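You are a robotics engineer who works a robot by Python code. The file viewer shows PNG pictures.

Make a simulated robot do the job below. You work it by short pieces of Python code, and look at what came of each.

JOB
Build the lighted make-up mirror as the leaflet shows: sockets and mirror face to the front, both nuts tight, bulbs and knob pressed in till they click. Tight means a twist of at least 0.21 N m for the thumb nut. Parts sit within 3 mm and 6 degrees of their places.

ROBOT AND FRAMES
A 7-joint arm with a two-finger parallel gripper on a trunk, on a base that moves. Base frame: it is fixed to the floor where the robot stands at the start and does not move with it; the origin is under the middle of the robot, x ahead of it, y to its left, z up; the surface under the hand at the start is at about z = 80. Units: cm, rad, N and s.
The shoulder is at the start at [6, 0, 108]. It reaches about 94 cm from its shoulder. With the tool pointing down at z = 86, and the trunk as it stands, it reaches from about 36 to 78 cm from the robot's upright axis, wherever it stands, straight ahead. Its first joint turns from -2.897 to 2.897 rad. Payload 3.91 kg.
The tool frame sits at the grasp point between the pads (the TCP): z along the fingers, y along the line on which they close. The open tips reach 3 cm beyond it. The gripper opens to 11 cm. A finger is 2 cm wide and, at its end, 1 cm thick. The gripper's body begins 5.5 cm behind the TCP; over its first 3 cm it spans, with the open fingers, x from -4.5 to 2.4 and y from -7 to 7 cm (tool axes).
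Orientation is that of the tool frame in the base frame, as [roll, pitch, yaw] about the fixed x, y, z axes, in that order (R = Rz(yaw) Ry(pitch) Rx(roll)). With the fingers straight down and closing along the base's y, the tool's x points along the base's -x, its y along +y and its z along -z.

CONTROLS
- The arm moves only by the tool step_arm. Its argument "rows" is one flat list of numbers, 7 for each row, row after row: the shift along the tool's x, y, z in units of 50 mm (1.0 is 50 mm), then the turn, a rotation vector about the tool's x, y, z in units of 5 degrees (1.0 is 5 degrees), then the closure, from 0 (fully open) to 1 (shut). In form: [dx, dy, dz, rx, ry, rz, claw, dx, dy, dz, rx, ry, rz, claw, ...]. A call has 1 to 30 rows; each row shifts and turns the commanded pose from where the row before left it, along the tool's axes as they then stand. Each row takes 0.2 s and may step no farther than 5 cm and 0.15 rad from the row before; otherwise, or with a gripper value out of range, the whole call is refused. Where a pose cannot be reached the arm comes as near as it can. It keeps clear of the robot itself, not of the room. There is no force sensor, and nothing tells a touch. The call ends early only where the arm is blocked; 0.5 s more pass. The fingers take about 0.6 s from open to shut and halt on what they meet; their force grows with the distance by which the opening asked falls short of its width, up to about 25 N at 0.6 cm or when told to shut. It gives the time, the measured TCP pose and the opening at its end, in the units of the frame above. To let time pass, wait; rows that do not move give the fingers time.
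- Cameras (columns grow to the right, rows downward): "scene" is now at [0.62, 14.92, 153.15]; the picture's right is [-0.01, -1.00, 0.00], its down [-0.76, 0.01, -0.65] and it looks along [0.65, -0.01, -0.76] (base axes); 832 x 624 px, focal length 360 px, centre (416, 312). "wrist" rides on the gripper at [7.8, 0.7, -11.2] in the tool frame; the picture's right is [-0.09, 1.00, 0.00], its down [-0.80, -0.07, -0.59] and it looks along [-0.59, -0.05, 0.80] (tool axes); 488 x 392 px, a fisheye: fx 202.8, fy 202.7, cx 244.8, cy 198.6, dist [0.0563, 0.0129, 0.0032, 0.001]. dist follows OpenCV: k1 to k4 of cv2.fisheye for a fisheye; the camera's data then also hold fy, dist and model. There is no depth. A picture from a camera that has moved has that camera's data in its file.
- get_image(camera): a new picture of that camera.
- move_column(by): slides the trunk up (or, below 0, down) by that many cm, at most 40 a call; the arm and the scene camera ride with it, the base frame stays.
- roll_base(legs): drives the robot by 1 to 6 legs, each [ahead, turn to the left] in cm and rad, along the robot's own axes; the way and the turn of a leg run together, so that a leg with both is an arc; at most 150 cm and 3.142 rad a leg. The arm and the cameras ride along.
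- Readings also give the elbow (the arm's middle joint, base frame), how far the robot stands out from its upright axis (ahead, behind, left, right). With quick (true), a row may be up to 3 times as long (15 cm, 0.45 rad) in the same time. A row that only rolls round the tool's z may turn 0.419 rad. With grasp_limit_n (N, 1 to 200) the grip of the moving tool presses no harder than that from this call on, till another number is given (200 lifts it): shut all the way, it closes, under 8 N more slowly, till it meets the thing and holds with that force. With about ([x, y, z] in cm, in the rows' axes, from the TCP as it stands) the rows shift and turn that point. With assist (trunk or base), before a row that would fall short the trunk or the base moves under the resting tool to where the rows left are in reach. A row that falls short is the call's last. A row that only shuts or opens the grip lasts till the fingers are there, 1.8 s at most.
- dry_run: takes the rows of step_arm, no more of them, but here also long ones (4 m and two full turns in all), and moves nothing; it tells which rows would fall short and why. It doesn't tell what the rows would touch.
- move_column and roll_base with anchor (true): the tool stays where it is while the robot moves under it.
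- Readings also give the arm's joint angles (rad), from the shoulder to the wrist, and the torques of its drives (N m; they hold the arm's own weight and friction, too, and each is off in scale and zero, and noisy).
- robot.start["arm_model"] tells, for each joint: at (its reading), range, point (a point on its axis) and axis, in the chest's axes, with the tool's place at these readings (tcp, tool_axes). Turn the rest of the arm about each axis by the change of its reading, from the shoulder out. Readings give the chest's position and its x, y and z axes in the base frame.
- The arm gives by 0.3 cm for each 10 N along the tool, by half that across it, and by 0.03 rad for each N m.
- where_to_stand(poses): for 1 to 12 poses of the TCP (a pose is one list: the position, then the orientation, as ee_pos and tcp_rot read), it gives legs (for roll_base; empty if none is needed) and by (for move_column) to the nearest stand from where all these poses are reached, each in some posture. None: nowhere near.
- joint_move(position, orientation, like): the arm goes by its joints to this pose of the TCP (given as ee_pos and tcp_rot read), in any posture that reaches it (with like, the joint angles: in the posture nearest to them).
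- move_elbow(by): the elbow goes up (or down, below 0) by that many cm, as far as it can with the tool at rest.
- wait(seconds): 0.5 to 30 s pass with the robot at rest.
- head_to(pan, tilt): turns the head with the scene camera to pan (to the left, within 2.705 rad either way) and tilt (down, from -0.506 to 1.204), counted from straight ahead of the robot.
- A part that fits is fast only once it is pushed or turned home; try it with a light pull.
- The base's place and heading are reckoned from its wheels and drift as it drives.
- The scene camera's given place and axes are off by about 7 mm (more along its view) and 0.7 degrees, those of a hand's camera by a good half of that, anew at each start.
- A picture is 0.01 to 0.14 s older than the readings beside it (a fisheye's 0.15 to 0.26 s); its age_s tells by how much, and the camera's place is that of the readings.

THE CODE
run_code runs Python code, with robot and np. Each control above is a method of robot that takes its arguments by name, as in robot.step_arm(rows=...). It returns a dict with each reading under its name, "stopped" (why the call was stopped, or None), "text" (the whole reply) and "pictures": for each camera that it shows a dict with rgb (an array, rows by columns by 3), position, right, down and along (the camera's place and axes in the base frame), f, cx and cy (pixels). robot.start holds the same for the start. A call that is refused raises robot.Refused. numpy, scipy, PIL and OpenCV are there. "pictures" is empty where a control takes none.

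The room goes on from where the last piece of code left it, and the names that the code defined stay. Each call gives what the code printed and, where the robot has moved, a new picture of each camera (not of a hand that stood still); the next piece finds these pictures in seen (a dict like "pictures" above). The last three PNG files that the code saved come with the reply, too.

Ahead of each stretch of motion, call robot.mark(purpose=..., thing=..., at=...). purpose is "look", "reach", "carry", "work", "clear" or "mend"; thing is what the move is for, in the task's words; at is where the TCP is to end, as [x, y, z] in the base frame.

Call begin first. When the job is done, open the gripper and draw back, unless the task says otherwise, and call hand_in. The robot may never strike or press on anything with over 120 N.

Request:
begin()

```text
The code runs in /workdir/runs/start0.
clock: 0.0
ee_pos: [38.49, -2.38, 114.52]
tcp_rot: [3.142, 0.0, 3.141]
opening: 10.99
joint angles: [-0.063, -0.122, -0.126, 2.121, -0.016, 1.141, -0.054]
joint torques: [-0.23, -6.81, -0.72, -7.52, -0.01, 0.07, -0.05]
elbow: [5.12, -0.55, 145.96]
trunk travel left (down, up): [-52.5, 8.5]
robot x, y, heading: [0.4, -0.14, 0.001]
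stands out: [43.0, 25.0, 25.8, 25.8]
chest position: [-0.03, 0.03, 108.02]
chest axes: [[1.0, 0.0, 0.0], [0.0, 1.0, -0.0001], [0.0, 0.0001, 1.0]]
head pan, tilt: [-0.01, 0.866]
at 0 s; pictures: scene, wrist
```

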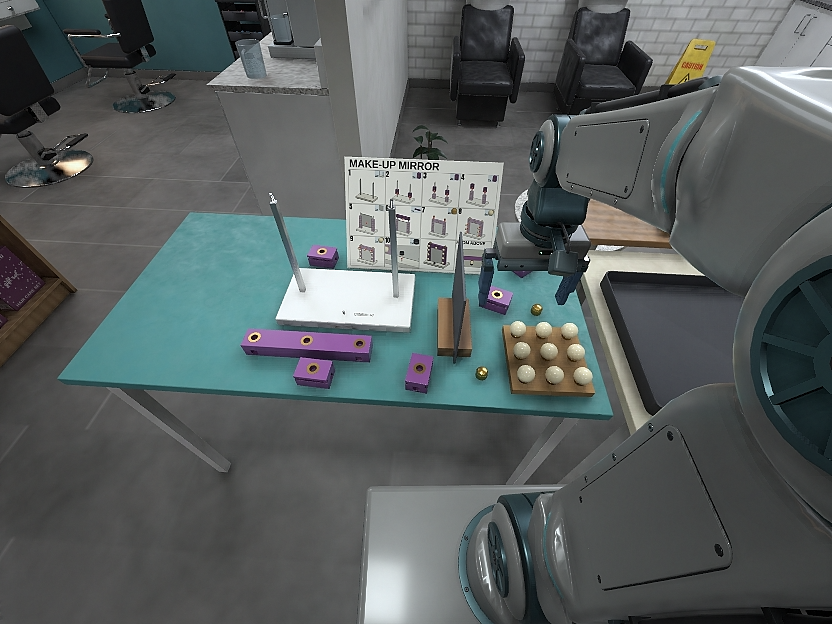

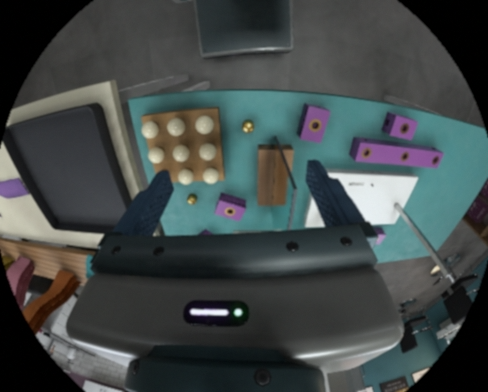

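```python
from PIL import Image
import cv2, json
print(robot.start.keys())
print(robot.start['text'])
print(robot.start['arm_model'])
S=robot.start['pictures']['scene']
for k,v in S.items():
    if k!='rgb': print(k,v)
for k,v in robot.start['pictures']['wrist'].items():
    if k!='rgb': print(k,v)
def crop(img,x0,y0,x1,y1,s,name):
    im=Image.fromarray(np.asarray(img).astype(np.uint8)).crop((x0,y0,x1,y1)).resize((int((x1-x0)*s),int((y1-y0)*s)),Image.BICUBIC)
    im.save(name)
crop(S['rgb'],335,150,515,285,7,'leaf.png')
crop(S['rgb'],220,180,620,420,3.5,'table.png')
```

```text
dict_keys(['stopped', 'text', 'clock', 'ee_pos', 'tcp_rot', 'opening', 'joint angles', 'joint torques', 'elbow', 'trunk travel left (down, up)', 'robot x, y, heading', 'stands out', 'chest position', 'chest axes', 'head pan, tilt', 'pictures', 'arm_model'])
clock: 0.0
ee_pos: [38.49, -2.38, 114.52]
tcp_rot: [3.142, 0.0, 3.141]
opening: 10.99
joint angles: [-0.063, -0.122, -0.126, 2.121, -0.016, 1.141, -0.054]
joint torques: [-0.23, -6.81, -0.72, -7.52, -0.01, 0.07, -0.05]
elbow: [5.12, -0.55, 145.96]
trunk travel left (down, up): [-52.5, 8.5]
robot x, y, heading: [0.4, -0.14, 0.001]
stands out: [43.0, 25.0, 25.8, 25.8]
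chest position: [-0.03, 0.03, 108.02]
chest axes: [[1.0, 0.0, 0.0], [0.0, 1.0, -0.0001], [0.0, 0.0001, 1.0]]
head pan, tilt: [-0.01, 0.866]
{'at': [-0.06353, -0.12165, -0.12497, 2.12127, -0.01658, 1.14127, -0.05358], 'range': [[-2.86234, 2.86234], [-1.46608, 2.05949], [-2.56563, 2.56563], [0.03491, 2.56563], [-2.86234, 2.86234], [-2.00713, 2.00713], [-3.00197, 3.00197]], 'point': [[6.0, -0.01, -15.99], [6.0, -0.01, 0.01], [4.62, -0.1, 11.32], [5.14, -0.54, 38.18], [16.87, -1.23, 36.95], [38.48, -2.39, 27.03], [38.48, -2.39, 20.03]], 'axis': [[0.0, 0.0001, -1.0], [-0.0635, 0.998, 0.0001], [-0.1212, -0.0078, 0.9926], [0.0605, 0.998, 0.0152], [0.9078, -0.0487, -0.4166], [0.0537, 0.9986, 0.0002], [-0.0001, 0.0002, -1.0]], 'slides': [False, False, False, False, False, False, False], 'tcp': [38.48, -2.39, 6.53], 'tool_axes': [[-1.0, 0.0001, 0.0001], [0.0001, 1.0, 0.0002], [-0.0001, 0.0002, -1.0]]}
position [  0.62  14.92 153.15]
right [-1.130e-02 -9.999e-01  1.000e-04]
down [-0.761   0.0086 -0.6486]
along [ 0.6486 -0.0074 -0.7611]
f 360.2
cx 416.0
cy 312.0
age_s 0.1
position [ 30.7   -1.61 125.67]
right [ 8.840e-02  9.961e-01 -5.000e-04]
down [ 0.8005 -0.0708  0.5952]
along [ 0.5928 -0.0531 -0.8036]
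f 202.8
cx 244.8
cy 198.6
fy 202.7
dist [0.0563 0.0129 0.0032 0.001 ]
model fisheye
age_s 0.24
at 0 s; pictures: leaf.png, table.png
```

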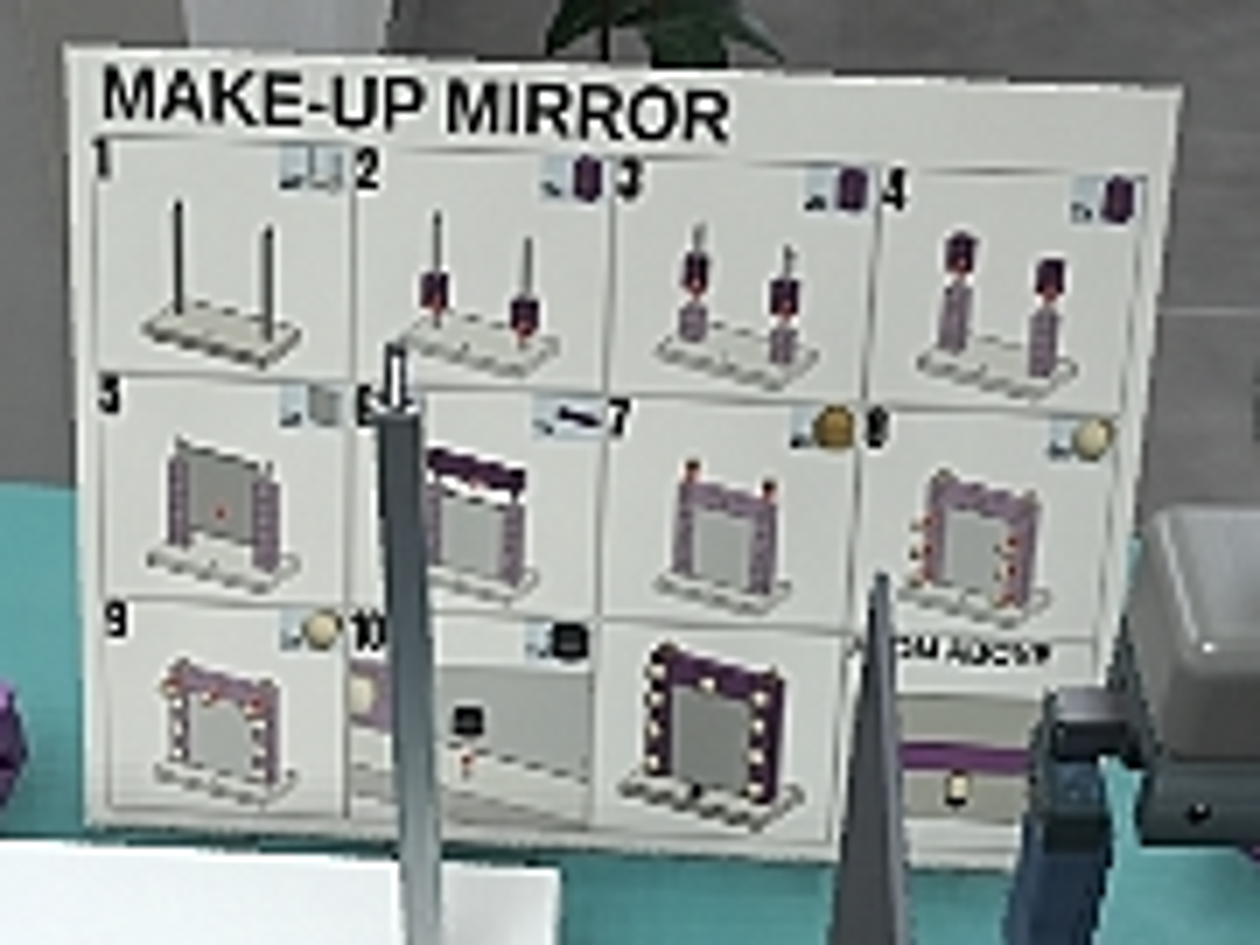

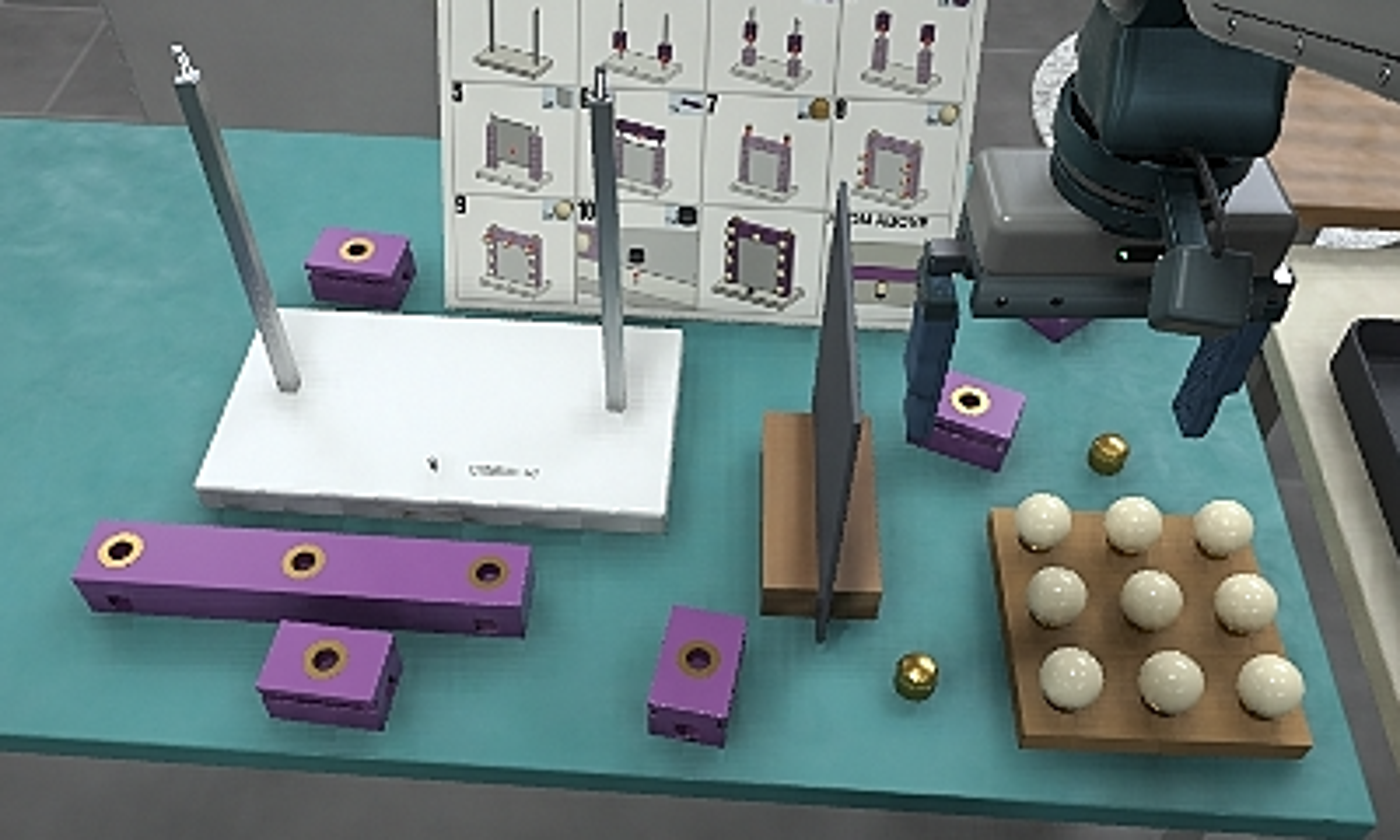

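```python
import time
def avg(cam,n=6):
    ims=[]
    for i in range(n):
        r=robot.get_image(camera=cam)
        p=r['pictures'][cam]
        ims.append(p['rgb'].astype(np.float32))
    q=dict(p); q['rgb']=np.mean(ims,0); q['sd']=float(np.std(ims,0).mean())
    return q
t=time.time()
S0=avg('scene',8); W0=avg('wrist',8)
print(time.time()-t,S0['sd'],W0['sd'])
def crop(img,x0,y0,x1,y1,s,name,gamma=1.0):
    a=np.clip(np.asarray(img,dtype=np.float32),0,255)[y0:y1,x0:x1]
    a=cv2.resize(a,None,fx=s,fy=s,interpolation=cv2.INTER_LANCZOS4)
    a=255*(np.clip(a,0,255)/255)**gamma
    Image.fromarray(a.astype(np.uint8)).save(name)
crop(S0['rgb'],340,165,510,280,8,'leaf.png')
crop(W0['rgb'],120,80,460,270,4,'w.png')
crop(S0['rgb'],230,240,450,400,6,'table.png')
```

```text
10.95155954360962 0.692989706993103 3.9660396575927734
at 0 s; pictures: leaf.png, w.png, table.png
```

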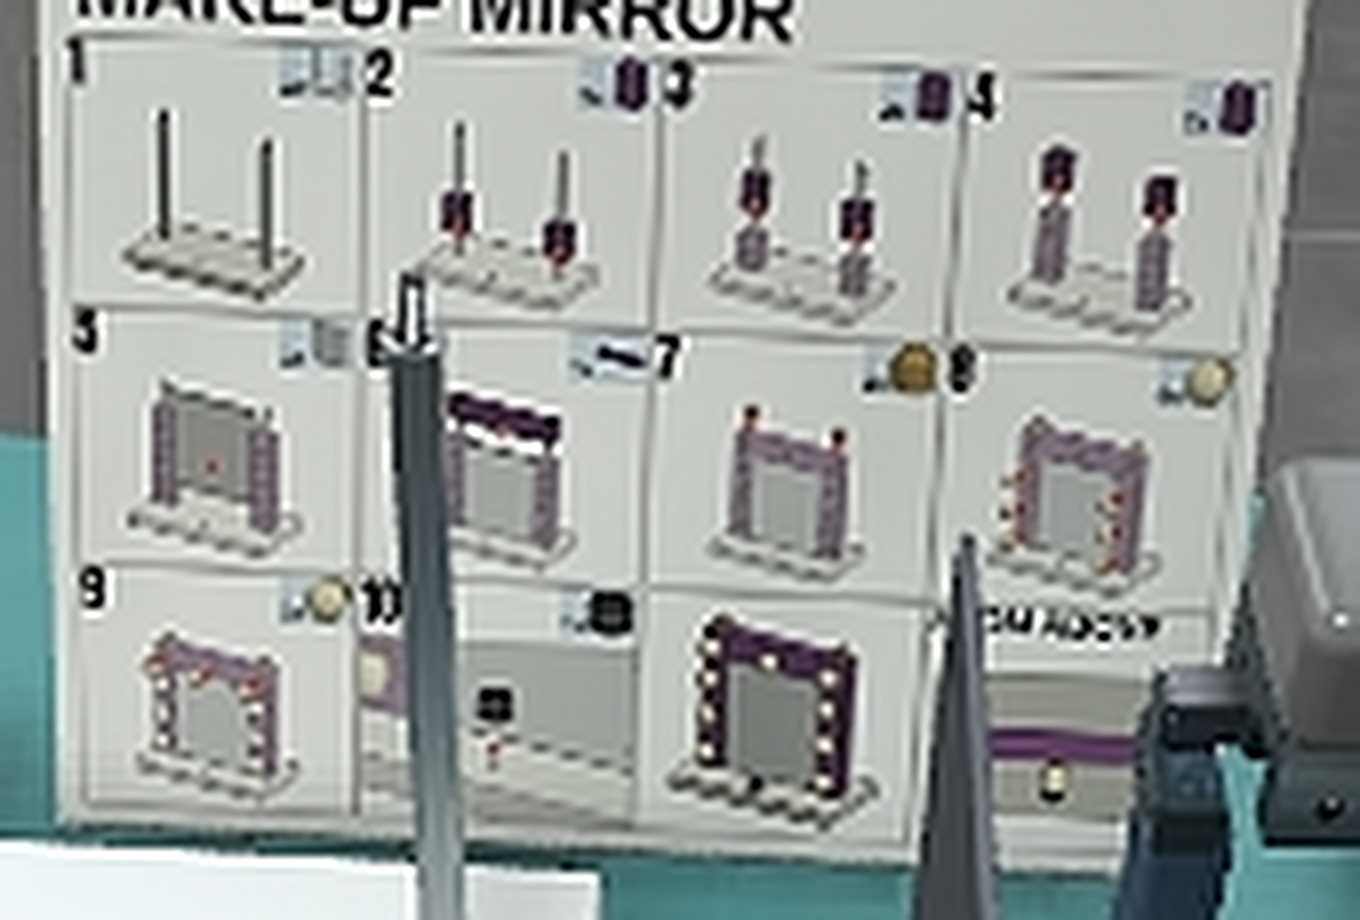

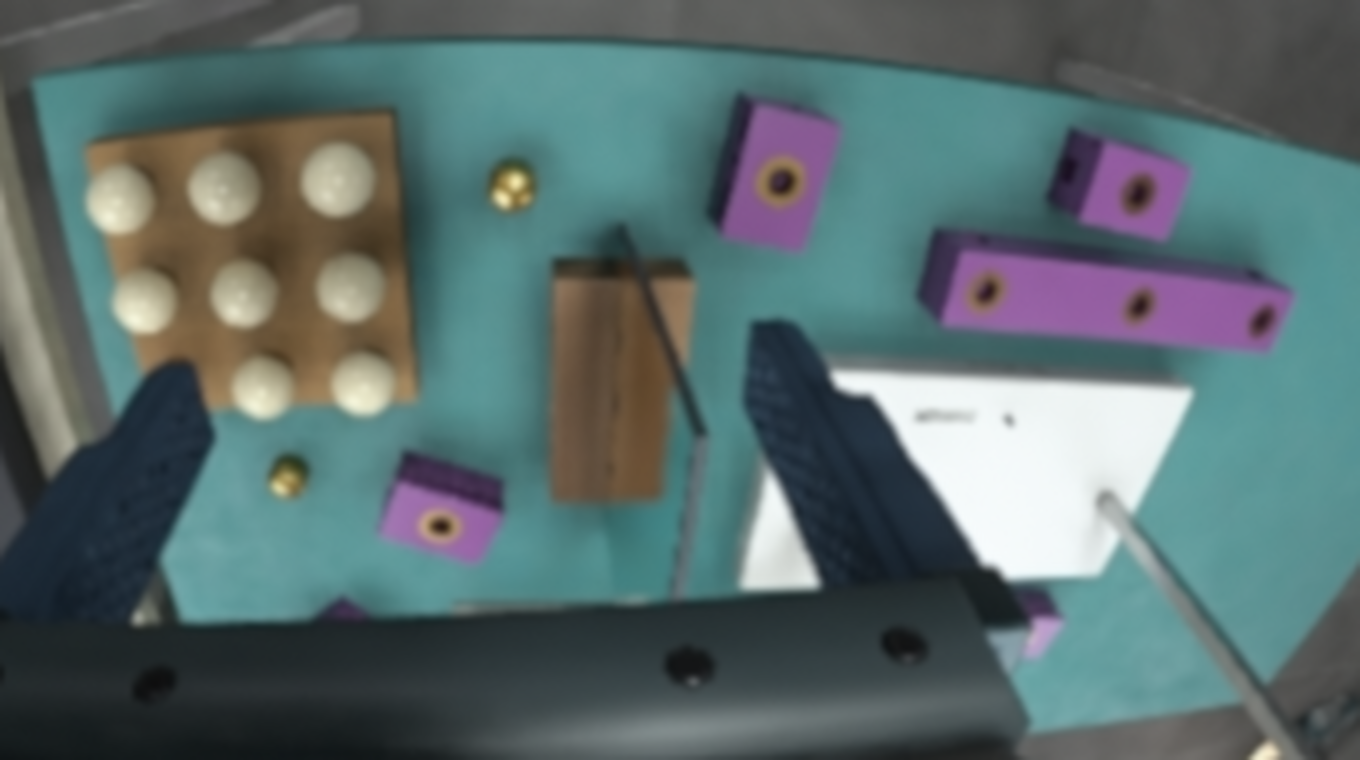

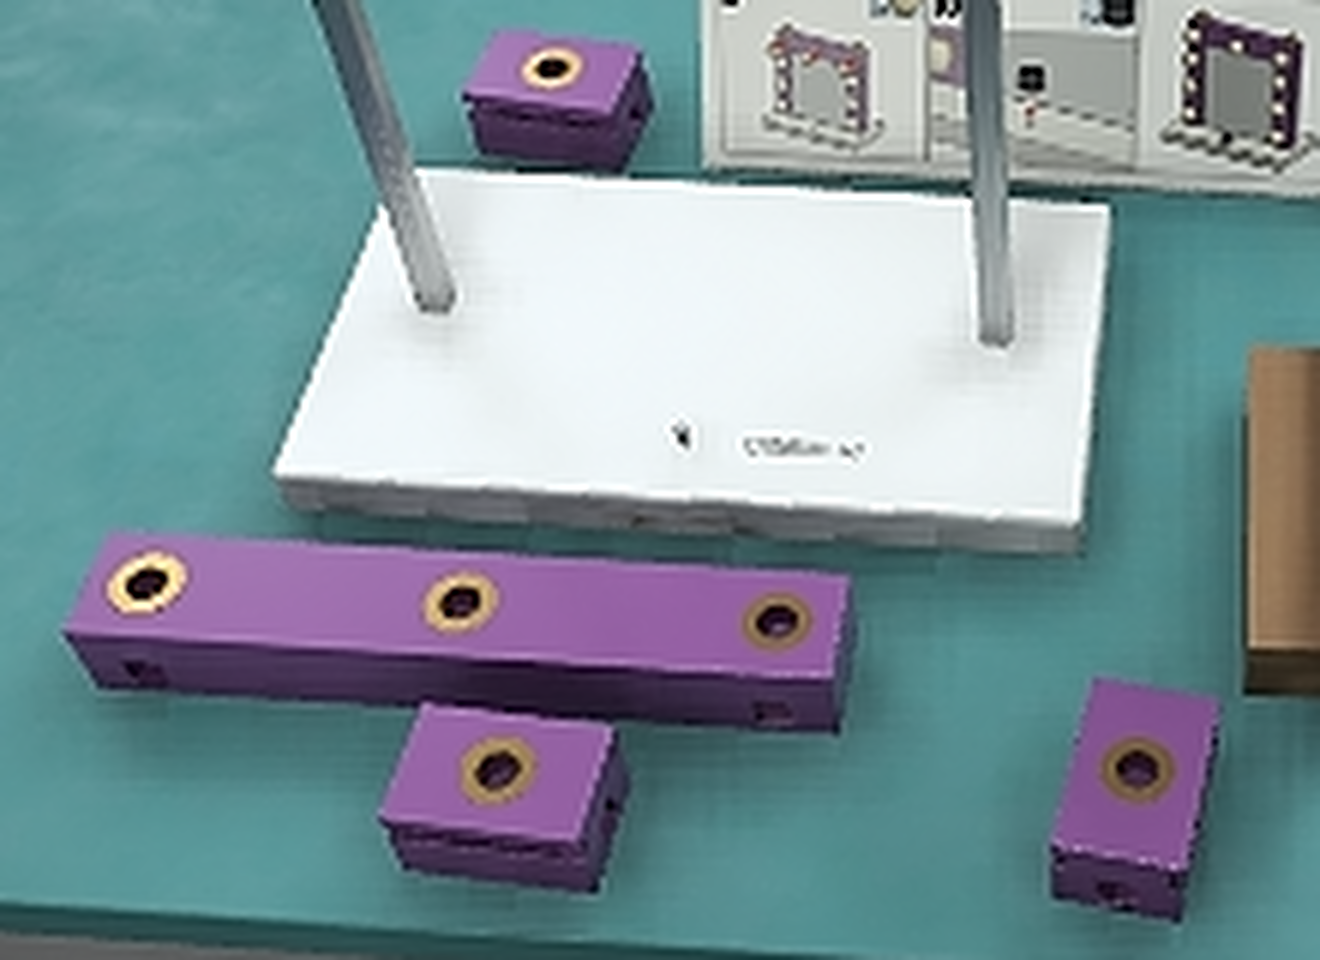

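```python
from scipy.spatial.transform import Rotation as Rot
np.set_printoptions(precision=2,suppress=True,linewidth=160)
def camR(P): return np.array([P['right'],P['down'],P['along']],float).T
def ray(P,u,v):
    if P.get('model')=='fisheye':
        x=(u-P['cx'])/P['f']; y=(v-P['cy'])/P['fy']; td=np.hypot(x,y); k=P['dist']; th=td
        for i in range(30):
            f=th*(1+k[0]*th**2+k[1]*th**4+k[2]*th**6+k[3]*th**8)-td
            d=1+3*k[0]*th**2+5*k[1]*th**4+7*k[2]*th**6+9*k[3]*th**8
            th-=f/d
        d=np.array([np.sin(th)*x/max(td,1e-9),np.sin(th)*y/max(td,1e-9),np.cos(th)])
    else:
        d=np.array([(u-P['cx'])/P['f'],(v-P['cy'])/P['f'],1.0]); d/=np.linalg.norm(d)
    return np.array(P['position'],float),camR(P)@d
def proj(P,X):
    X=np.atleast_2d(np.asarray(X,float)); c=(X-np.array(P['position'],float))@camR(P)
    if P.get('model')=='fisheye':
        r=np.hypot(c[:,0],c[:,1]); th=np.arctan2(r,c[:,2]); k=P['dist']
        td=th*(1+k[0]*th**2+k[1]*th**4+k[2]*th**6+k[3]*th**8); r=np.maximum(r,1e-9)
        return np.stack([P['cx']+P['f']*td*c[:,0]/r,P['cy']+P['fy']*td*c[:,1]/r],1)
    return np.stack([P['cx']+P['f']*c[:,0]/c[:,2],P['cy']+P['f']*c[:,1]/c[:,2]],1)
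def onz(P,u,v,z):
    o,d=ray(P,u,v); return o+d*(z-o[2])/d[2]
def tri(*obs):
    A=np.zeros((3,3));b=np.zeros(3);rs=[]
    for P,u,v in obs:
        o,d=ray(P,u,v); M=np.eye(3)-np.outer(d,d); A+=M; b+=M@o; rs.append((M,o))
    X=np.linalg.solve(A,b); return X,[round(float(np.linalg.norm(M@(X-o))),2) for M,o in rs]
sc=lambda x,y:(230+(x+.5)/6-.5,240+(y+.5)/6-.5)
wc=lambda x,y:(120+(x+.5)/4-.5,80+(y+.5)/4-.5)
s35=lambda x,y:(220+(x+.5)/3.5-.5,180+(y+.5)/3.5-.5)
for n,a,b in [('blkA',sc(1136,768),wc(780,181)),('blkB',sc(498,769),wc(1137,193)),('barR',sc(776,620),wc(986,291)),('barM',sc(460,602),wc(1140,305)),('barL',sc(146,583),wc(1262,320)),
  ('blkC',s35(970,401),wc(440,525)),('postL',sc(436,302),wc(1105,497)),('pin',sc(683,436),wc(1009,419)),('baseFL',sc(274,473),wc(1193,388)),
  ('nut1',s35(917,672),wc(513,187)),('nut2',s35(1108,450),wc(288,478)),('bulb',s35(1071,678),wc(338,180)),('bulb',s35(1270,686),wc(120,200)),('bulb',s35(1043,521),wc(362,384)),('mirtop',s35(858,425),wc(702,433)),('mirbot',s35(821,641),wc(622,228)),('tabcorner',(612,415),wc(34,77))]:
    print(n,*tri((S0,*a),(W0,*b)))
print('base top corners',[onz(S0,*sc(*p),82) for p in [(274,473),(1083,520),(1110,206),(405,170)]])
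print('base bottom',onz(S0,*sc(1078,552),80))
print('posts',onz(S0,*sc(436,302),82),onz(S0,*sc(996,338),82))
print('blkD',onz(S0,*sc(551,67),84))
print('table',[onz(S0,*p,80) for p in [(58,378),(612,415),(190,212)]])
print('leaflet',onz(S0,347,268,80),onz(S0,480,274,80))
```

```text
blkA [44.48 13.44 81.3 ] [0.49, 0.49]
blkB [44.53 38.02 81.84] [0.27, 0.27]
barR [51.68 28.1  81.38] [0.31, 0.31]
barM [52.56 41.02 81.75] [0.22, 0.22]
barL [53.71 54.07 81.79] [0.15, 0.15]
blkC [ 72.97 -10.05  75.31] [0.55, 0.55]
postL [71.09 45.98 80.21] [0.14, 0.14]
pin [62.51 33.38 80.34] [0.23, 0.23]
baseFL [60.55 50.9  80.39] [0.22, 0.22]
nut1 [44.68 -1.63 78.99] [0.61, 0.61]
nut2 [ 62.37 -18.34  81.55] [0.88, 0.88]
bulb [ 42.02 -10.77  82.82] [0.67, 0.67]
bulb [ 40.44 -22.33  84.92] [0.69, 0.69]
bulb [ 56.06 -12.15  80.85] [0.74, 0.74]
mirtop [ 48.34   4.65 100.14] [0.15, 0.15]
mirbot [48.2   4.68 77.49] [0.42, 0.42]
tabcorner [ 33.18 -27.69  81.01] [0.66, 0.66]
base top corners [array([59.5 , 50.23, 82.  ]), array([56.57, 15.77, 82.  ]), array([75.53, 14.47, 82.  ]), array([78.42, 48.49, 82.  ])]
base bottom [56.42 16.   80.  ]
posts [69.55 45.28 82.  ] [67.02 19.67 82.  ]
blkD [83.6  41.87 84.  ]
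table [array([43.88, 97.04, 80.  ]), array([ 33.45, -27.51,  80.  ]), array([109.76,  92.66,  80.  ])]
leaflet [80.4  34.56 80.  ] [77.38 -4.72 80.  ]
at 0 s; pictures: none, as the robot has not moved
```

```python
crop(S0['rgb'],470,190,620,340,8,'a.png',0.7)
crop(S0['rgb'],285,340,445,400,9,'b.png',0.6)
def onx(P,u,v,x):
    o,d=ray(P,u,v); return o+d*(x-o[0])/d[0]
def ony(P,u,v,y):
    o,d=ray(P,u,v); return o+d*(y-o[1])/d[1]
print('postR',onx(S0,*s35(602,100),67.02),onx(S0,*s35(601,68),67.02))
print('postL',onx(S0,*s35(188,75),69.55),onx(S0,*s35(177,45),69.55))
print('hidden',[onz(S0,*p,80) for p in [(495,275),(585,275),(500,220),(580,220)]])
for x in (80.4,83,86,89): print('leaf top',onx(S0,344,156,x),onx(S0,504,162,x-3.2))
print('blkB',[onz(S0,*sc(*p),84) for p in [(380,820),(585,840),(615,725),(424,704)]],onz(S0,*sc(598,890),80),onz(S0,*sc(403,868),80))
print('blkA',[onz(S0,*sc(*p),84) for p in [(1052,845),(1187,868),(1222,693),(1094,679)]],onz(S0,*sc(1180,918),80),onz(S0,*sc(1053,895),80))
print('bar',[onz(S0,*sc(*p),84) for p in [(64,632),(835,675),(852,576),(110,535)]],onz(S0,*sc(838,733),80),onz(S0,*sc(100,688),80))
print('mirror',ony(S0,*s35(858,425),4.65),ony(S0,*s35(821,641),4.65),ony(S0,*s35(843,182),3.5))
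Image.fromarray(np.clip(255*(W0['rgb']/255)**0.7,0,255).astype(np.uint8)).resize((1464,1176),Image.LANCZOS).save('w.png')
```

```text
postR [ 67.02  19.33 109.26] [ 67.02  19.28 111.44]
postL [ 69.55  44.9  109.54] [ 69.55  44.94 111.6 ]
hidden [array([76.91, -9.05, 80.  ]), array([ 76.62, -35.37,  80.  ]), array([103.86, -14.91,  80.  ]), array([103.56, -42.19,  80.  ])]
leaf top [ 80.4   30.28 114.07] [ 77.2   -5.38 114.1 ]
leaf top [ 83.    30.78 112.8 ] [ 79.8   -6.07 112.77]
leaf top [ 86.    31.36 111.33] [ 82.8   -6.87 111.24]
leaf top [ 89.    31.93 109.86] [ 85.8   -7.66 109.71]
blkB [array([41.37, 41.4 , 84.  ]), array([40.46, 33.8 , 84.  ]), array([45.37, 33.4 , 84.  ]), array([46.39, 40.79, 84.  ])] [40.62 34.09 80.  ] [41.63 41.62 80.  ]
blkA [array([40.06, 16.87, 84.  ]), array([39.07, 12.02, 84.  ]), array([46.55, 10.45, 84.  ]), array([47.24, 15.33, 84.  ])] [39.21 12.18 80.  ] [40.22 16.93 80.  ]
bar [array([49.89, 55.48, 84.  ]), array([47.54, 25.27, 84.  ]), array([52.27, 24.94, 84.  ]), array([54.67, 55.08, 84.  ])] [47.48 25.55 80.  ] [49.96 55.53 80.  ]
mirror [48.72  4.65 99.94] [50.03  4.65 75.16] [ 70.85   3.5  100.16]
at 0 s; pictures: a.png, b.png, w.png
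```

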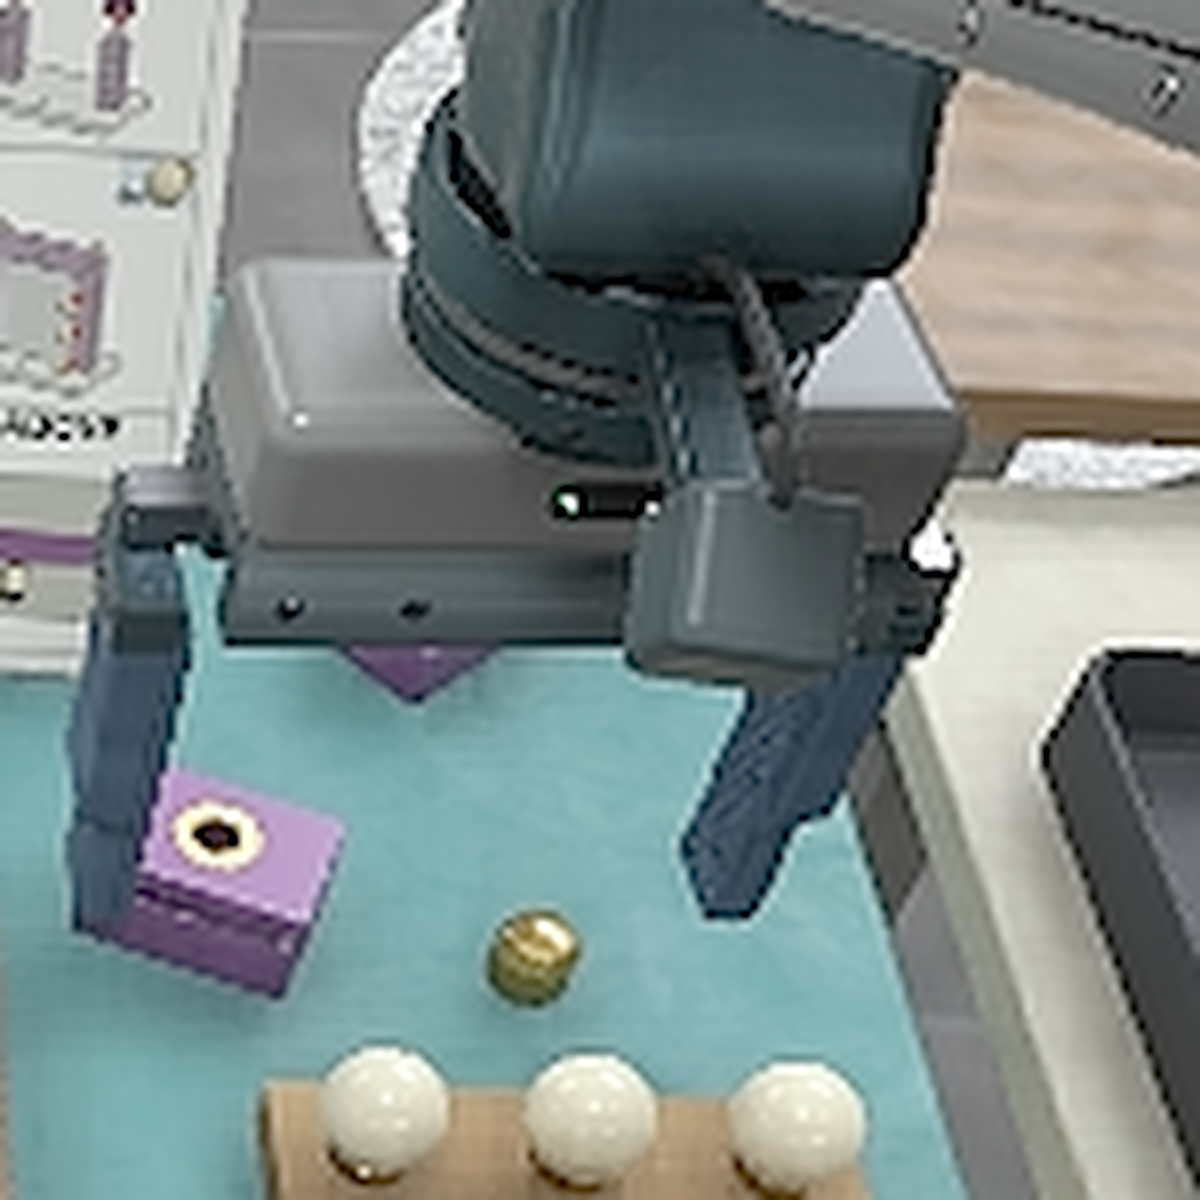

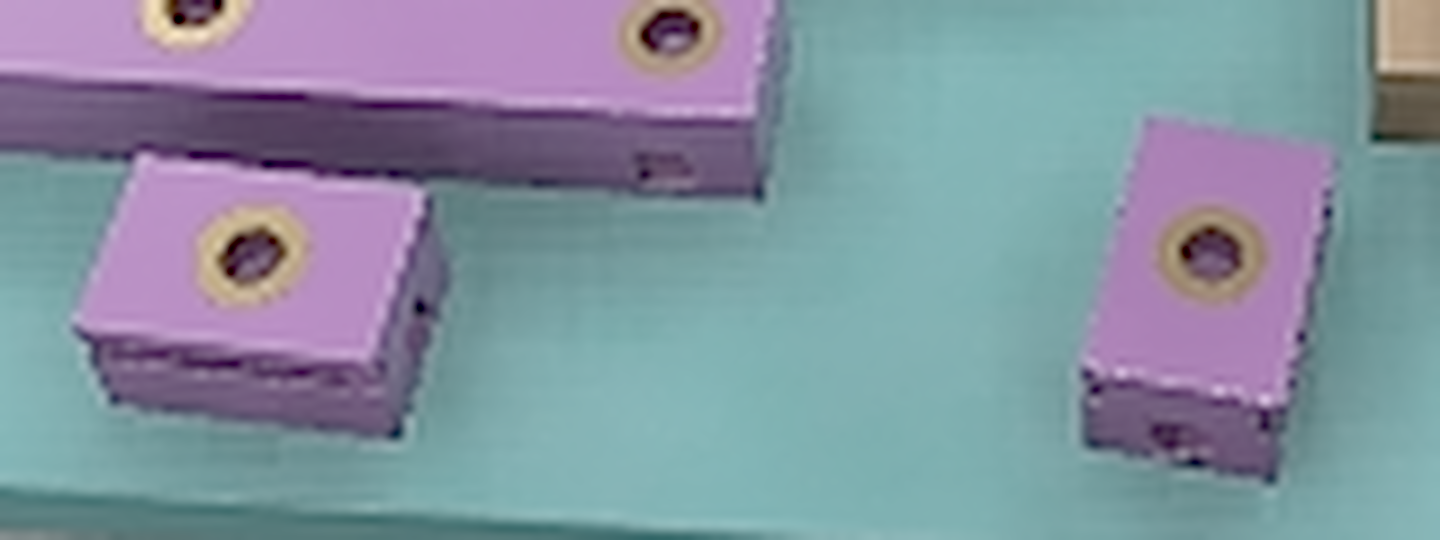

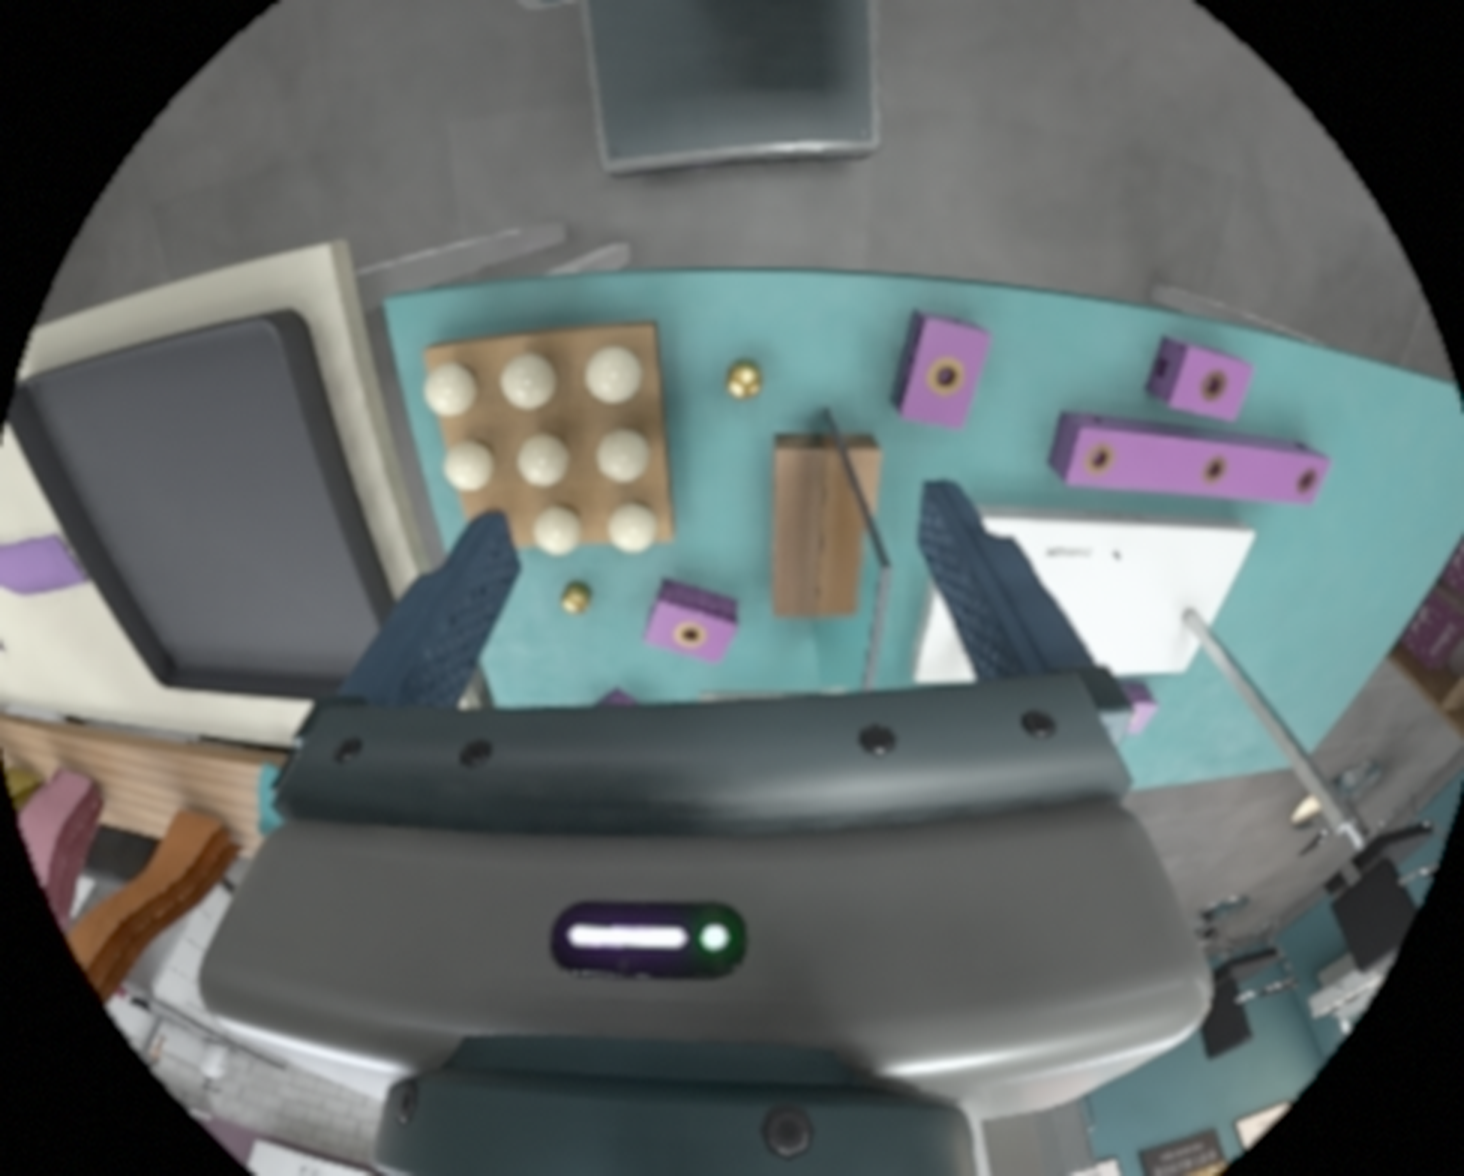

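```python
AM=robot.start['arm_model']
Q0=np.array(AM['at']);RNG=np.array(AM['range']);PT=np.array(AM['point']);AX=np.array(AM['axis']);AX/=np.linalg.norm(AX,axis=1)[:,None]
TCP0=np.array(AM['tcp']);TA0=Rot.from_matrix(np.array(AM['tool_axes']).T).as_matrix()
def rv(v): return cv2.Rodrigues(np.asarray(v,float))[0]
def Rz(a): return rv([0,0,a])
def fk(q,chest=(0,0,0),hd=0):
    R=Rz(hd);t=np.array(chest,float);pts=[];axs=[]
    for i in range(7):
        pts.append(R@PT[i]+t);axs.append(R@AX[i])
        Ri=rv(AX[i]*(q[i]-Q0[i])); t=R@(PT[i]-Ri@PT[i])+t; R=R@Ri
    return R@TCP0+t,R@TA0,np.array(pts),np.array(axs)
def logR(R): return Rot.from_matrix(R).as_rotvec()
def ik(p,R,chest,hd,q=None,it=60):
    q=np.array(Q0 if q is None else q,float)
    for k in range(it):
        pp,RR,pts,axs=fk(q,chest,hd)
        e=np.r_[(p-pp)/30,logR(R@RR.T)]
        if np.linalg.norm(e)<1e-4: break
        J=np.vstack([np.cross(axs,pp-pts).T/30,axs.T])
        w=np.ones(7)
        for rep in range(3):
            Jw=J*w; dq=w*(Jw.T@np.linalg.solve(Jw@Jw.T+1e-3*np.eye(6),e))
            bad=((q<=RNG[:,0]+1e-6)&(dq<0))|((q>=RNG[:,1]-1e-6)&(dq>0))
            if not bad.any(): break
            w[bad]=0
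        dq*=min(1,0.4/np.abs(dq).max()); q=np.clip(q+dq,RNG[:,0],RNG[:,1])
    return q,np.linalg.norm(e)
def hv(a): return np.array([np.cos(a),np.sin(a),0.])
UP=np.array([0,0,1.])
def toolR(yaw,tilt):
    # yaw: heading of the hand (camera on the side opposite to it); tilt>0 swings the fingers from straight down toward that heading
    h=hv(yaw); z=-UP*np.cos(tilt)+h*np.sin(tilt); x=-h*np.cos(tilt)-UP*np.sin(tilt)
    return np.array([x,np.cross(z,x),z]).T
d2r=np.pi/180
poses={
'A':([44,13.6,84],toolR(-10*d2r,-35*d2r)),
'B':([43.4,38,84],toolR(83*d2r,-35*d2r)),
'C':([63,-8,84],toolR(-105*d2r,-35*d2r)),
'D':([83.6,42,84],toolR(-95*d2r,0)),
'D2':([83.6,42,84],toolR(85*d2r,-30*d2r)),
'E':([81,-16,84],toolR(-40*d2r,-20*d2r)),
'PRhi':([65,19.6,117],toolR(-5*d2r,55*d2r)),'PRlo':([65,19.6,87],toolR(-5*d2r,55*d2r)),
'PLhi':([67,45,117],toolR(-5*d2r,55*d2r)),'PLlo':([67,45,87],toolR(-5*d2r,55*d2r)),
'PRhor':([65,19.6,117],toolR(-5*d2r,90*d2r)),
'mir':([59.5,4,101],toolR(0,0)),'mirhi':([66.5,32.5,127],toolR(-95*d2r,0)),
'bar':([51,40,84],toolR(85*d2r,0)),
'nut1':([44,-1.6,84],toolR(0,0)),'nutL':([69.5,45,114],toolR(0,0)),
'bulb1':([42,-10.8,87],toolR(0,-35*d2r)),'bulb9':([54,-24,87],toolR(0,-35*d2r)),
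'bulbin':([57,20,86.5],toolR(-5*d2r,55*d2r))}
for st in [(0,0,108,0),(12,8,116,0.2),(15,10,116,0.2),(18,12,116,0.2),(18,12,116,0.5)]:
    print(st)
    for n,(p,R) in poses.items():
        q,e=ik(np.array(p,float),R,st[:3],st[3])
        print('  ',n,q,round(e,3),'marg',round(np.minimum(q-RNG[:,0],RNG[:,1]-q).min(),2)) if (e>1e-3 or np.minimum(q-RNG[:,0],RNG[:,1]-q).min()<0.2) else None
```

```text
(0, 0, 108, 0)
   D [-0.53  1.4  -0.14  0.44  0.14  1.28  2.12] 0.488 marg 0.4
   D2 [-0.59  1.62  0.13  0.03 -0.46  1.78 -0.9 ] 0.704 marg 0.0
   E [ 0.25  1.61 -0.2   0.03  0.34  1.79  0.45] 0.328 marg 0.0
   mirhi [-0.49  0.84  0.04  0.44 -0.03  1.81  2.16] 0.177 marg 0.2
   nutL [-0.62  1.22  0.21  0.03 -0.21  1.87  0.64] 0.302 marg 0.0
(12, 8, 116, 0.2)
   D [-0.27  1.71 -0.32  0.03  0.32  1.4   2.12] 0.038 marg 0.0
   D2 [-0.37  1.68  0.04  0.13 -0.42  1.64 -0.87] 0.261 marg 0.1
   E [ 0.54  1.54 -0.34  0.43  0.43  1.53  0.19] 0.084 marg 0.4
   PRhor [ 2.01 -0.63  2.12  2.53  0.48 -1.11  0.36] 0.0 marg 0.04
   nut1 [ 0.68  0.81  0.09  2.49  0.41 -0.17 -0.82] 0.0 marg 0.07
   bulbin [-0.61  1.07 -0.28  2.48  0.47 -1.14  0.48] 0.0 marg 0.09
(15, 10, 116, 0.2)
   D2 [-0.37  1.68  0.04  0.17 -0.43  1.62 -0.86] 0.149 marg 0.13
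   E [ 0.6   1.61 -0.36  0.31  0.44  1.59  0.18] 0.017 marg 0.27
   PRhi [ 1.59 -0.59  1.47  2.46 -0.79 -0.32  1.33] 0.0 marg 0.11
   PRlo [-0.49  1.04 -0.33  2.39  0.33 -1.07  0.44] 0.0 marg 0.17
   PRhor [ 2.05 -0.56  2.18  2.57  0.51 -1.15  0.29] 0.073 marg 0.0
   nut1 [ 0.84  0.81  0.13  2.55  0.42 -0.23 -0.96] 0.0 marg 0.02
   bulbin [-0.43  1.08 -0.12  2.56  0.47 -1.33  0.38] 0.0 marg 0.0
(18, 12, 116, 0.2)
   D2 [-0.37  1.67  0.05  0.21 -0.46  1.61 -0.85] 0.003 marg 0.17
   PRhi [ 1.39 -0.4   1.32  2.55 -0.29 -0.25  0.71] 0.0 marg 0.01
   PRlo [-0.38  1.04 -0.24  2.48  0.32 -1.21  0.38] 0.0 marg 0.08
   PRhor [ 2.12 -0.5   2.26  2.57  0.56 -1.16  0.2 ] 0.184 marg 0.0
   nut1 [ 1.02  0.83  0.18  2.57  0.52 -0.27 -1.2 ] 0.018 marg 0.0
   bulbin [-0.67  1.21 -0.29  2.57  0.5  -1.29  0.65] 0.082 marg 0.0
(18, 12, 116, 0.5)
   E [ 0.96  1.66 -0.51  0.21  0.57  1.65  0.13] 0.002 marg 0.17
   PRhi [ 1.74 -0.36  1.32  2.55 -0.3  -0.27  0.66] 0.0 marg 0.02
   PRlo [-0.1   1.06 -0.32  2.48  0.25 -1.21  0.45] 0.0 marg 0.09
   PRhor [ 2.53 -0.49  2.29  2.57  0.47 -1.19  0.22] 0.186 marg 0.0
   nut1 [ 1.42  0.83  0.25  2.54  0.71 -0.28 -1.44] 0.0 marg 0.02
   bulbin [-0.4   1.26 -0.38  2.57  0.43 -1.29  0.74] 0.086 marg 0.0
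at 0 s; pictures: none, as the robot has not moved
```

```python
from scipy.spatial.transform import Slerp
from scipy.ndimage import gaussian_filter1d, gaussian_filter, map_coordinates
from scipy.optimize import least_squares
def rpy2R(r): return Rot.from_euler('xyz',r).as_matrix()
def R2rpy(R): return Rot.from_matrix(R).as_euler('xyz')
ST={'last':robot.start,'p':np.array(robot.start['ee_pos'],float),'R':rpy2R(robot.start['tcp_rot']),'g':0.0}
def meas(r=None):
    r=r or ST['last']; return np.array(r['ee_pos'],float),rpy2R(r['tcp_rot'])
def G(w): return float(np.clip(1-w/11.0,0,1))
def path(wps,v=4.0,w=0.13,blend=2.0,ramp=2.0,start=None):
    """wps: list of (p,R,grip[,speed factor]); returns poses, one per row, with rounded corners and soft ends"""
    p0,R0,g0=start or (ST['p'],ST['R'],ST['g'])
    Ps=[np.array(p0,float)];Rs=[R0];Gs=[g0];T=[0.]
    for wp in wps:
        p,R,g=wp[:3]; f=wp[3] if len(wp)>3 else 1.0
        p=np.array(p,float); R=Rs[-1] if R is None else R; g=Gs[-1] if g is None else g
        dt=max(np.linalg.norm(p-Ps[-1])/v,np.linalg.norm(logR(Rs[-1].T@R))/w,0.05)/f
        Ps.append(p);Rs.append(R);Gs.append(g);T.append(T[-1]+dt)
    T=np.array(T); n=int(np.ceil(T[-1]+blend-1e-6)); sl=Slerp(T,Rot.from_matrix(np.array(Rs))); Ps=np.array(Ps)
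    k=(T[-1]+blend)/n; out=[]
    for i in range(1,n+1):
        ts=np.clip(i*k-np.linspace(0,blend,9),0,T[-1])
        p=np.array([np.interp(ts,T,Ps[:,j]).mean() for j in range(3)])
        out.append((p,sl(ts).mean().as_matrix(),float(np.interp(ts,T,Gs).mean())))
    out[-1]=(Ps[-1],Rs[-1],Gs[-1])
    return out
def rows_of(poses,start=None):
    p,R=(start or (ST['p'],ST['R']))[:2]; rows=[]
    for p1,R1,g in poses:
        rows.append(np.r_[R.T@(p1-p)/5,logR(R.T@R1)/(5*d2r),np.clip(g,0,1)]); p,R=p1,R1
    return np.array(rows)
def dry(poses):
    r=robot.dry_run(rows=[float(x) for x in rows_of(poses[:30]).ravel()]); print(r['text']); return r
def report(r):
    p,R=meas(r)
    print('t',r['clock'],'stopped',r['stopped'],'pos',p,'err',p-ST['p'],'rot err deg',logR(R@ST['R'].T)/d2r,'open',r['opening'],'\n   q',r['joint angles'],'tau',r['joint torques'],'chest',r['chest position'],'elbow',r['elbow'])
def run(poses,quiet=False,**kw):
    for i in range(0,len(poses),30):
        ch=poses[i:i+30]
        r=robot.step_arm(rows=[float(x) for x in rows_of(ch).ravel()],**kw)
        ST['last']=r; ST['p'],ST['R'],ST['g']=ch[-1]
        if r['stopped']:
            print('STOPPED',r['text']); ST['p'],ST['R']=meas(r); raise RuntimeError('stopped')
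    if not quiet: report(r)
    return r
def mark(purpose,thing,at): robot.mark(purpose=purpose,thing=thing,at=[round(float(x),1) for x in at])
PICS=[]
def shot(cam='wrist',n=4,tag=''):
    ims=[];rs=[]
    for i in range(n):
        r=robot.get_image(camera=cam); ims.append(r['pictures'][cam]['rgb'].astype(np.float32)); rs.append(r)
    q=dict(r['pictures'][cam]); q['rgb']=np.mean(ims,0); q['cam']=cam; q['tag']=tag
    rr=r if 'ee_pos' in r else ST['last']
    q['p'],q['R']=meas(rr); q['open']=rr['opening']; q['q']=rr['joint angles']; q['cmd']=(ST['p'].copy(),ST['R'].copy()); q['chest']=rr['chest position']; q['head']=rr.get('head pan, tilt')
    q['id']=len(PICS); PICS.append(q); return q
for P,c in ((S0,'scene'),(W0,'wrist')):
    P['cam']=c;P['tag']='start';P['p'],P['R']=meas(robot.start);P['open']=10.99;P['q']=robot.start['joint angles'];P['id']=len(PICS);PICS.append(P)
# clearance model: boxes (centre, rotation, half size)
OB={}
def box(c,yaw,size,R=None): return (np.array(c,float),Rz(yaw) if R is None else R,np.array(size,float)/2)
OB['table']=box([72,33,78],-4.7*d2r,[66,126,4])
OB['base']=box([67.5,32.2,81],-4.8*d2r,[19.2,34.6,2])
OB['postR']=box([67,19.5,96.8],-4.8*d2r,[1.3,1.3,29.6]);OB['postL']=box([69.5,45.1,96.8],-4.8*d2r,[1.3,1.3,29.6])
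OB['leaflet']=box([87,12,93],0,[0.6,44,31],Rz(-4.4*d2r)@rv([0,32*d2r,0]))
OB['mirror']=box([59.5,4.1,91],-3*d2r,[23,0.8,23]);OB['mstand']=box([56,4,81.5],-3*d2r,[16,8.5,3])
OB['bar']=box([51.1,40.2,82.1],-4.6*d2r,[4.8,30.4,4.2])
OB['A']=box([43.2,13.7,82.1],-11*d2r,[7.5,4.8,4.2]);OB['B']=box([43.4,37.4,82.1],-7*d2r,[4.8,7.5,4.2])
OB['C']=box([63,-7,82.1],-17*d2r,[4.8,7.5,4.2]);OB['D']=box([83.6,41.9,82.1],-5*d2r,[4.8,7.5,4.2])
OB['tray']=box([48,-16.5,83.5],-3*d2r,[18,18,7])
def sdf(X,b):
    q=np.abs((X-b[0])@b[1])-b[2]; return np.linalg.norm(np.maximum(q,0),axis=1)+np.minimum(q.max(1),0)
def grid(lo,hi,st=1.0):
    ax=[np.linspace(a,b,max(2,int(np.ceil((b-a)/st))+1)) for a,b in zip(lo,hi)]
    g=np.stack(np.meshgrid(*ax,indexing='ij'),-1).reshape(-1,3)
    return g[(np.isclose(g,lo)|np.isclose(g,hi)).any(1)]
CAMP=W0['R'].T@(np.array(W0['position'])-W0['p']); CAMR=W0['R'].T@camR(W0)
BODY=np.vstack([grid([-4.5,-7,-8.5],[2.4,7,-5.5]),grid([-4.7,-7,-13],[3.5,7,-8.5])])
CAMB=grid([-2,-2,-3.2],[2,2,0.5])@CAMR.T+CAMP
def fingers(w):
    f=np.vstack([grid([-1,w/2,0],[1,w/2+1.2,3],0.7),grid([-1,w/2,-5.5],[1,w/2+2,0],0.7)])
    return np.vstack([f,f*[1,-1,1]])
def clear(poses,held=None,skip=(),wmin=0,arm=True,top=6):
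    best={};r=ST['last'];q=np.array(r['joint angles']);ch=r['chest position'];hd=r['robot x, y, heading'][2];qs=[]
    for i,(p,R,g) in enumerate(poses):
        parts={'body':(BODY@R.T+p,0),'cam':(CAMB@R.T+p,0),'fing':(fingers(max(wmin,11*(1-g)))@R.T+p,0)}
        if held is not None: parts['held']=(held@R.T+p,0)
        if arm:
            q,e=ik(p,R,ch,hd,q); pts=fk(q,ch,hd)[2]; qs.append(np.r_[q,e])
            parts['wrist']=(np.linspace(pts[5],pts[5]+R[:,2]*3,4),5.8); parts['fore']=(np.linspace(pts[3],pts[5],25),6.0)
        for a,(X,rad) in parts.items():
            for n,b in OB.items():
                if n in skip: continue
                d=sdf(X,b).min()-rad
                if d<best.get((a,n),(1e9,))[0]: best[(a,n)]=(round(float(d),1),i)
    print(len(poses),'rows; nearest:',sorted([(v[0],k[0],k[1],v[1]) for k,v in best.items()])[:top])
    if arm: qs=np.array(qs); print('   ik end',qs[-1],'worst err',qs[:,7].max().round(3),'min margin',np.minimum(qs[:,:7]-RNG[:,0],RNG[:,1]-qs[:,:7]).min(0))
print(CAMP,CAMR)
RB=toolR(-97*d2r,-40*d2r)
hovB=np.array([43.2,35.5,94])
pl=path([([41,18,108],toolR(-60*d2r,-22*d2r),G(8)),(hovB,RB,G(6.2))])
clear(pl); dry(pl)
```

```text
[  7.79   0.76 -11.15] [[-0.09 -0.8  -0.59]
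 [ 1.   -0.07 -0.05]
 [ 0.   -0.6   0.8 ]]
17 rows; nearest: [(6.9, 'fing', 'B', 16), (6.9, 'fing', 'bar', 16), (10.2, 'fing', 'mirror', 3), (11.1, 'body', 'bar', 16), (11.1, 'fing', 'table', 16), (12.0, 'body', 'mirror', 8)]
   ik end [-0.23  0.56  0.4   2.13  1.46  0.33  0.83  0.  ] worst err 0.0 min margin [2.57 1.35 2.17 0.43 1.4  0.84 1.83]
every row is in reach
at 0 s; pictures: scene, wrist
```

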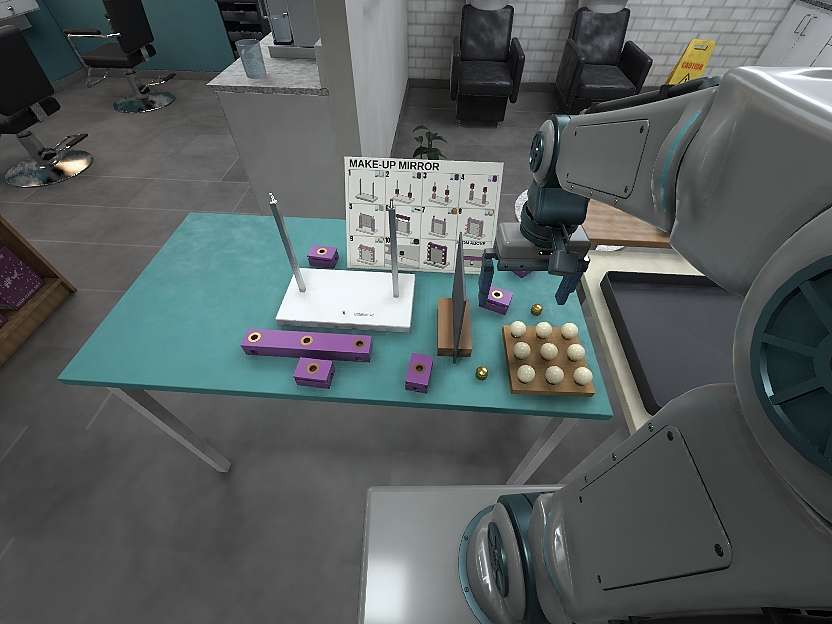

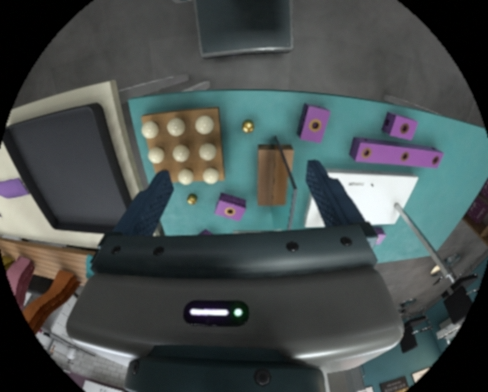

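```python
mark('reach','socket block',hovB)
run(path([([40.5,16,108],toolR(-55*d2r,-18*d2r),G(8.5))]))
W1=shot('wrist',5,'midB'); S1=shot('scene',1,'midB')
run(path([(hovB,RB,G(6.2))]))
W2=shot('wrist',5,'hovB'); S2=shot('scene',1,'hovB')
print(W2['p'],R2rpy(W2['R']),ST['last']['ee_pos'],ST['last']['tcp_rot'])
crop(W1['rgb'],0,0,488,280,2.5,'a.png',0.8);crop(W2['rgb'],0,0,488,280,2.5,'b.png',0.8)
```

```text
t 2.5 stopped None pos [ 40.51  16.09 108.02] err [0.01 0.09 0.02] rot err deg [-0.01  0.1   0.28] open 8.52 
   q [-0.223, 0.143, 0.056, 2.061, 0.333, 1.07, 1.054] tau [0.16, -12.21, -0.25, -6.53, 0.38, 0.16, -0.07] chest [-0.02, 0.04, 108.02] elbow [14.97, 2.18, 145.1]
t 4.6 stopped None pos [43.28 35.67 94.  ] err [0.08 0.17 0.  ] rot err deg [ 0.01  0.11 -0.23] open 6.17 
   q [-0.209, 0.569, 0.422, 2.126, 1.447, 0.321, 0.85] tau [-0.05, -16.61, 2.27, -5.51, 0.21, 0.56, -0.05] chest [-0.03, 0.04, 108.02] elbow [28.71, 6.28, 138.32]
[43.28 35.67 94.  ] [-3.14 -0.7   1.44] [43.28, 35.67, 94.0] [-3.139, -0.698, 1.443]
at 5 s; pictures: scene, wrist, a.png, b.png
```

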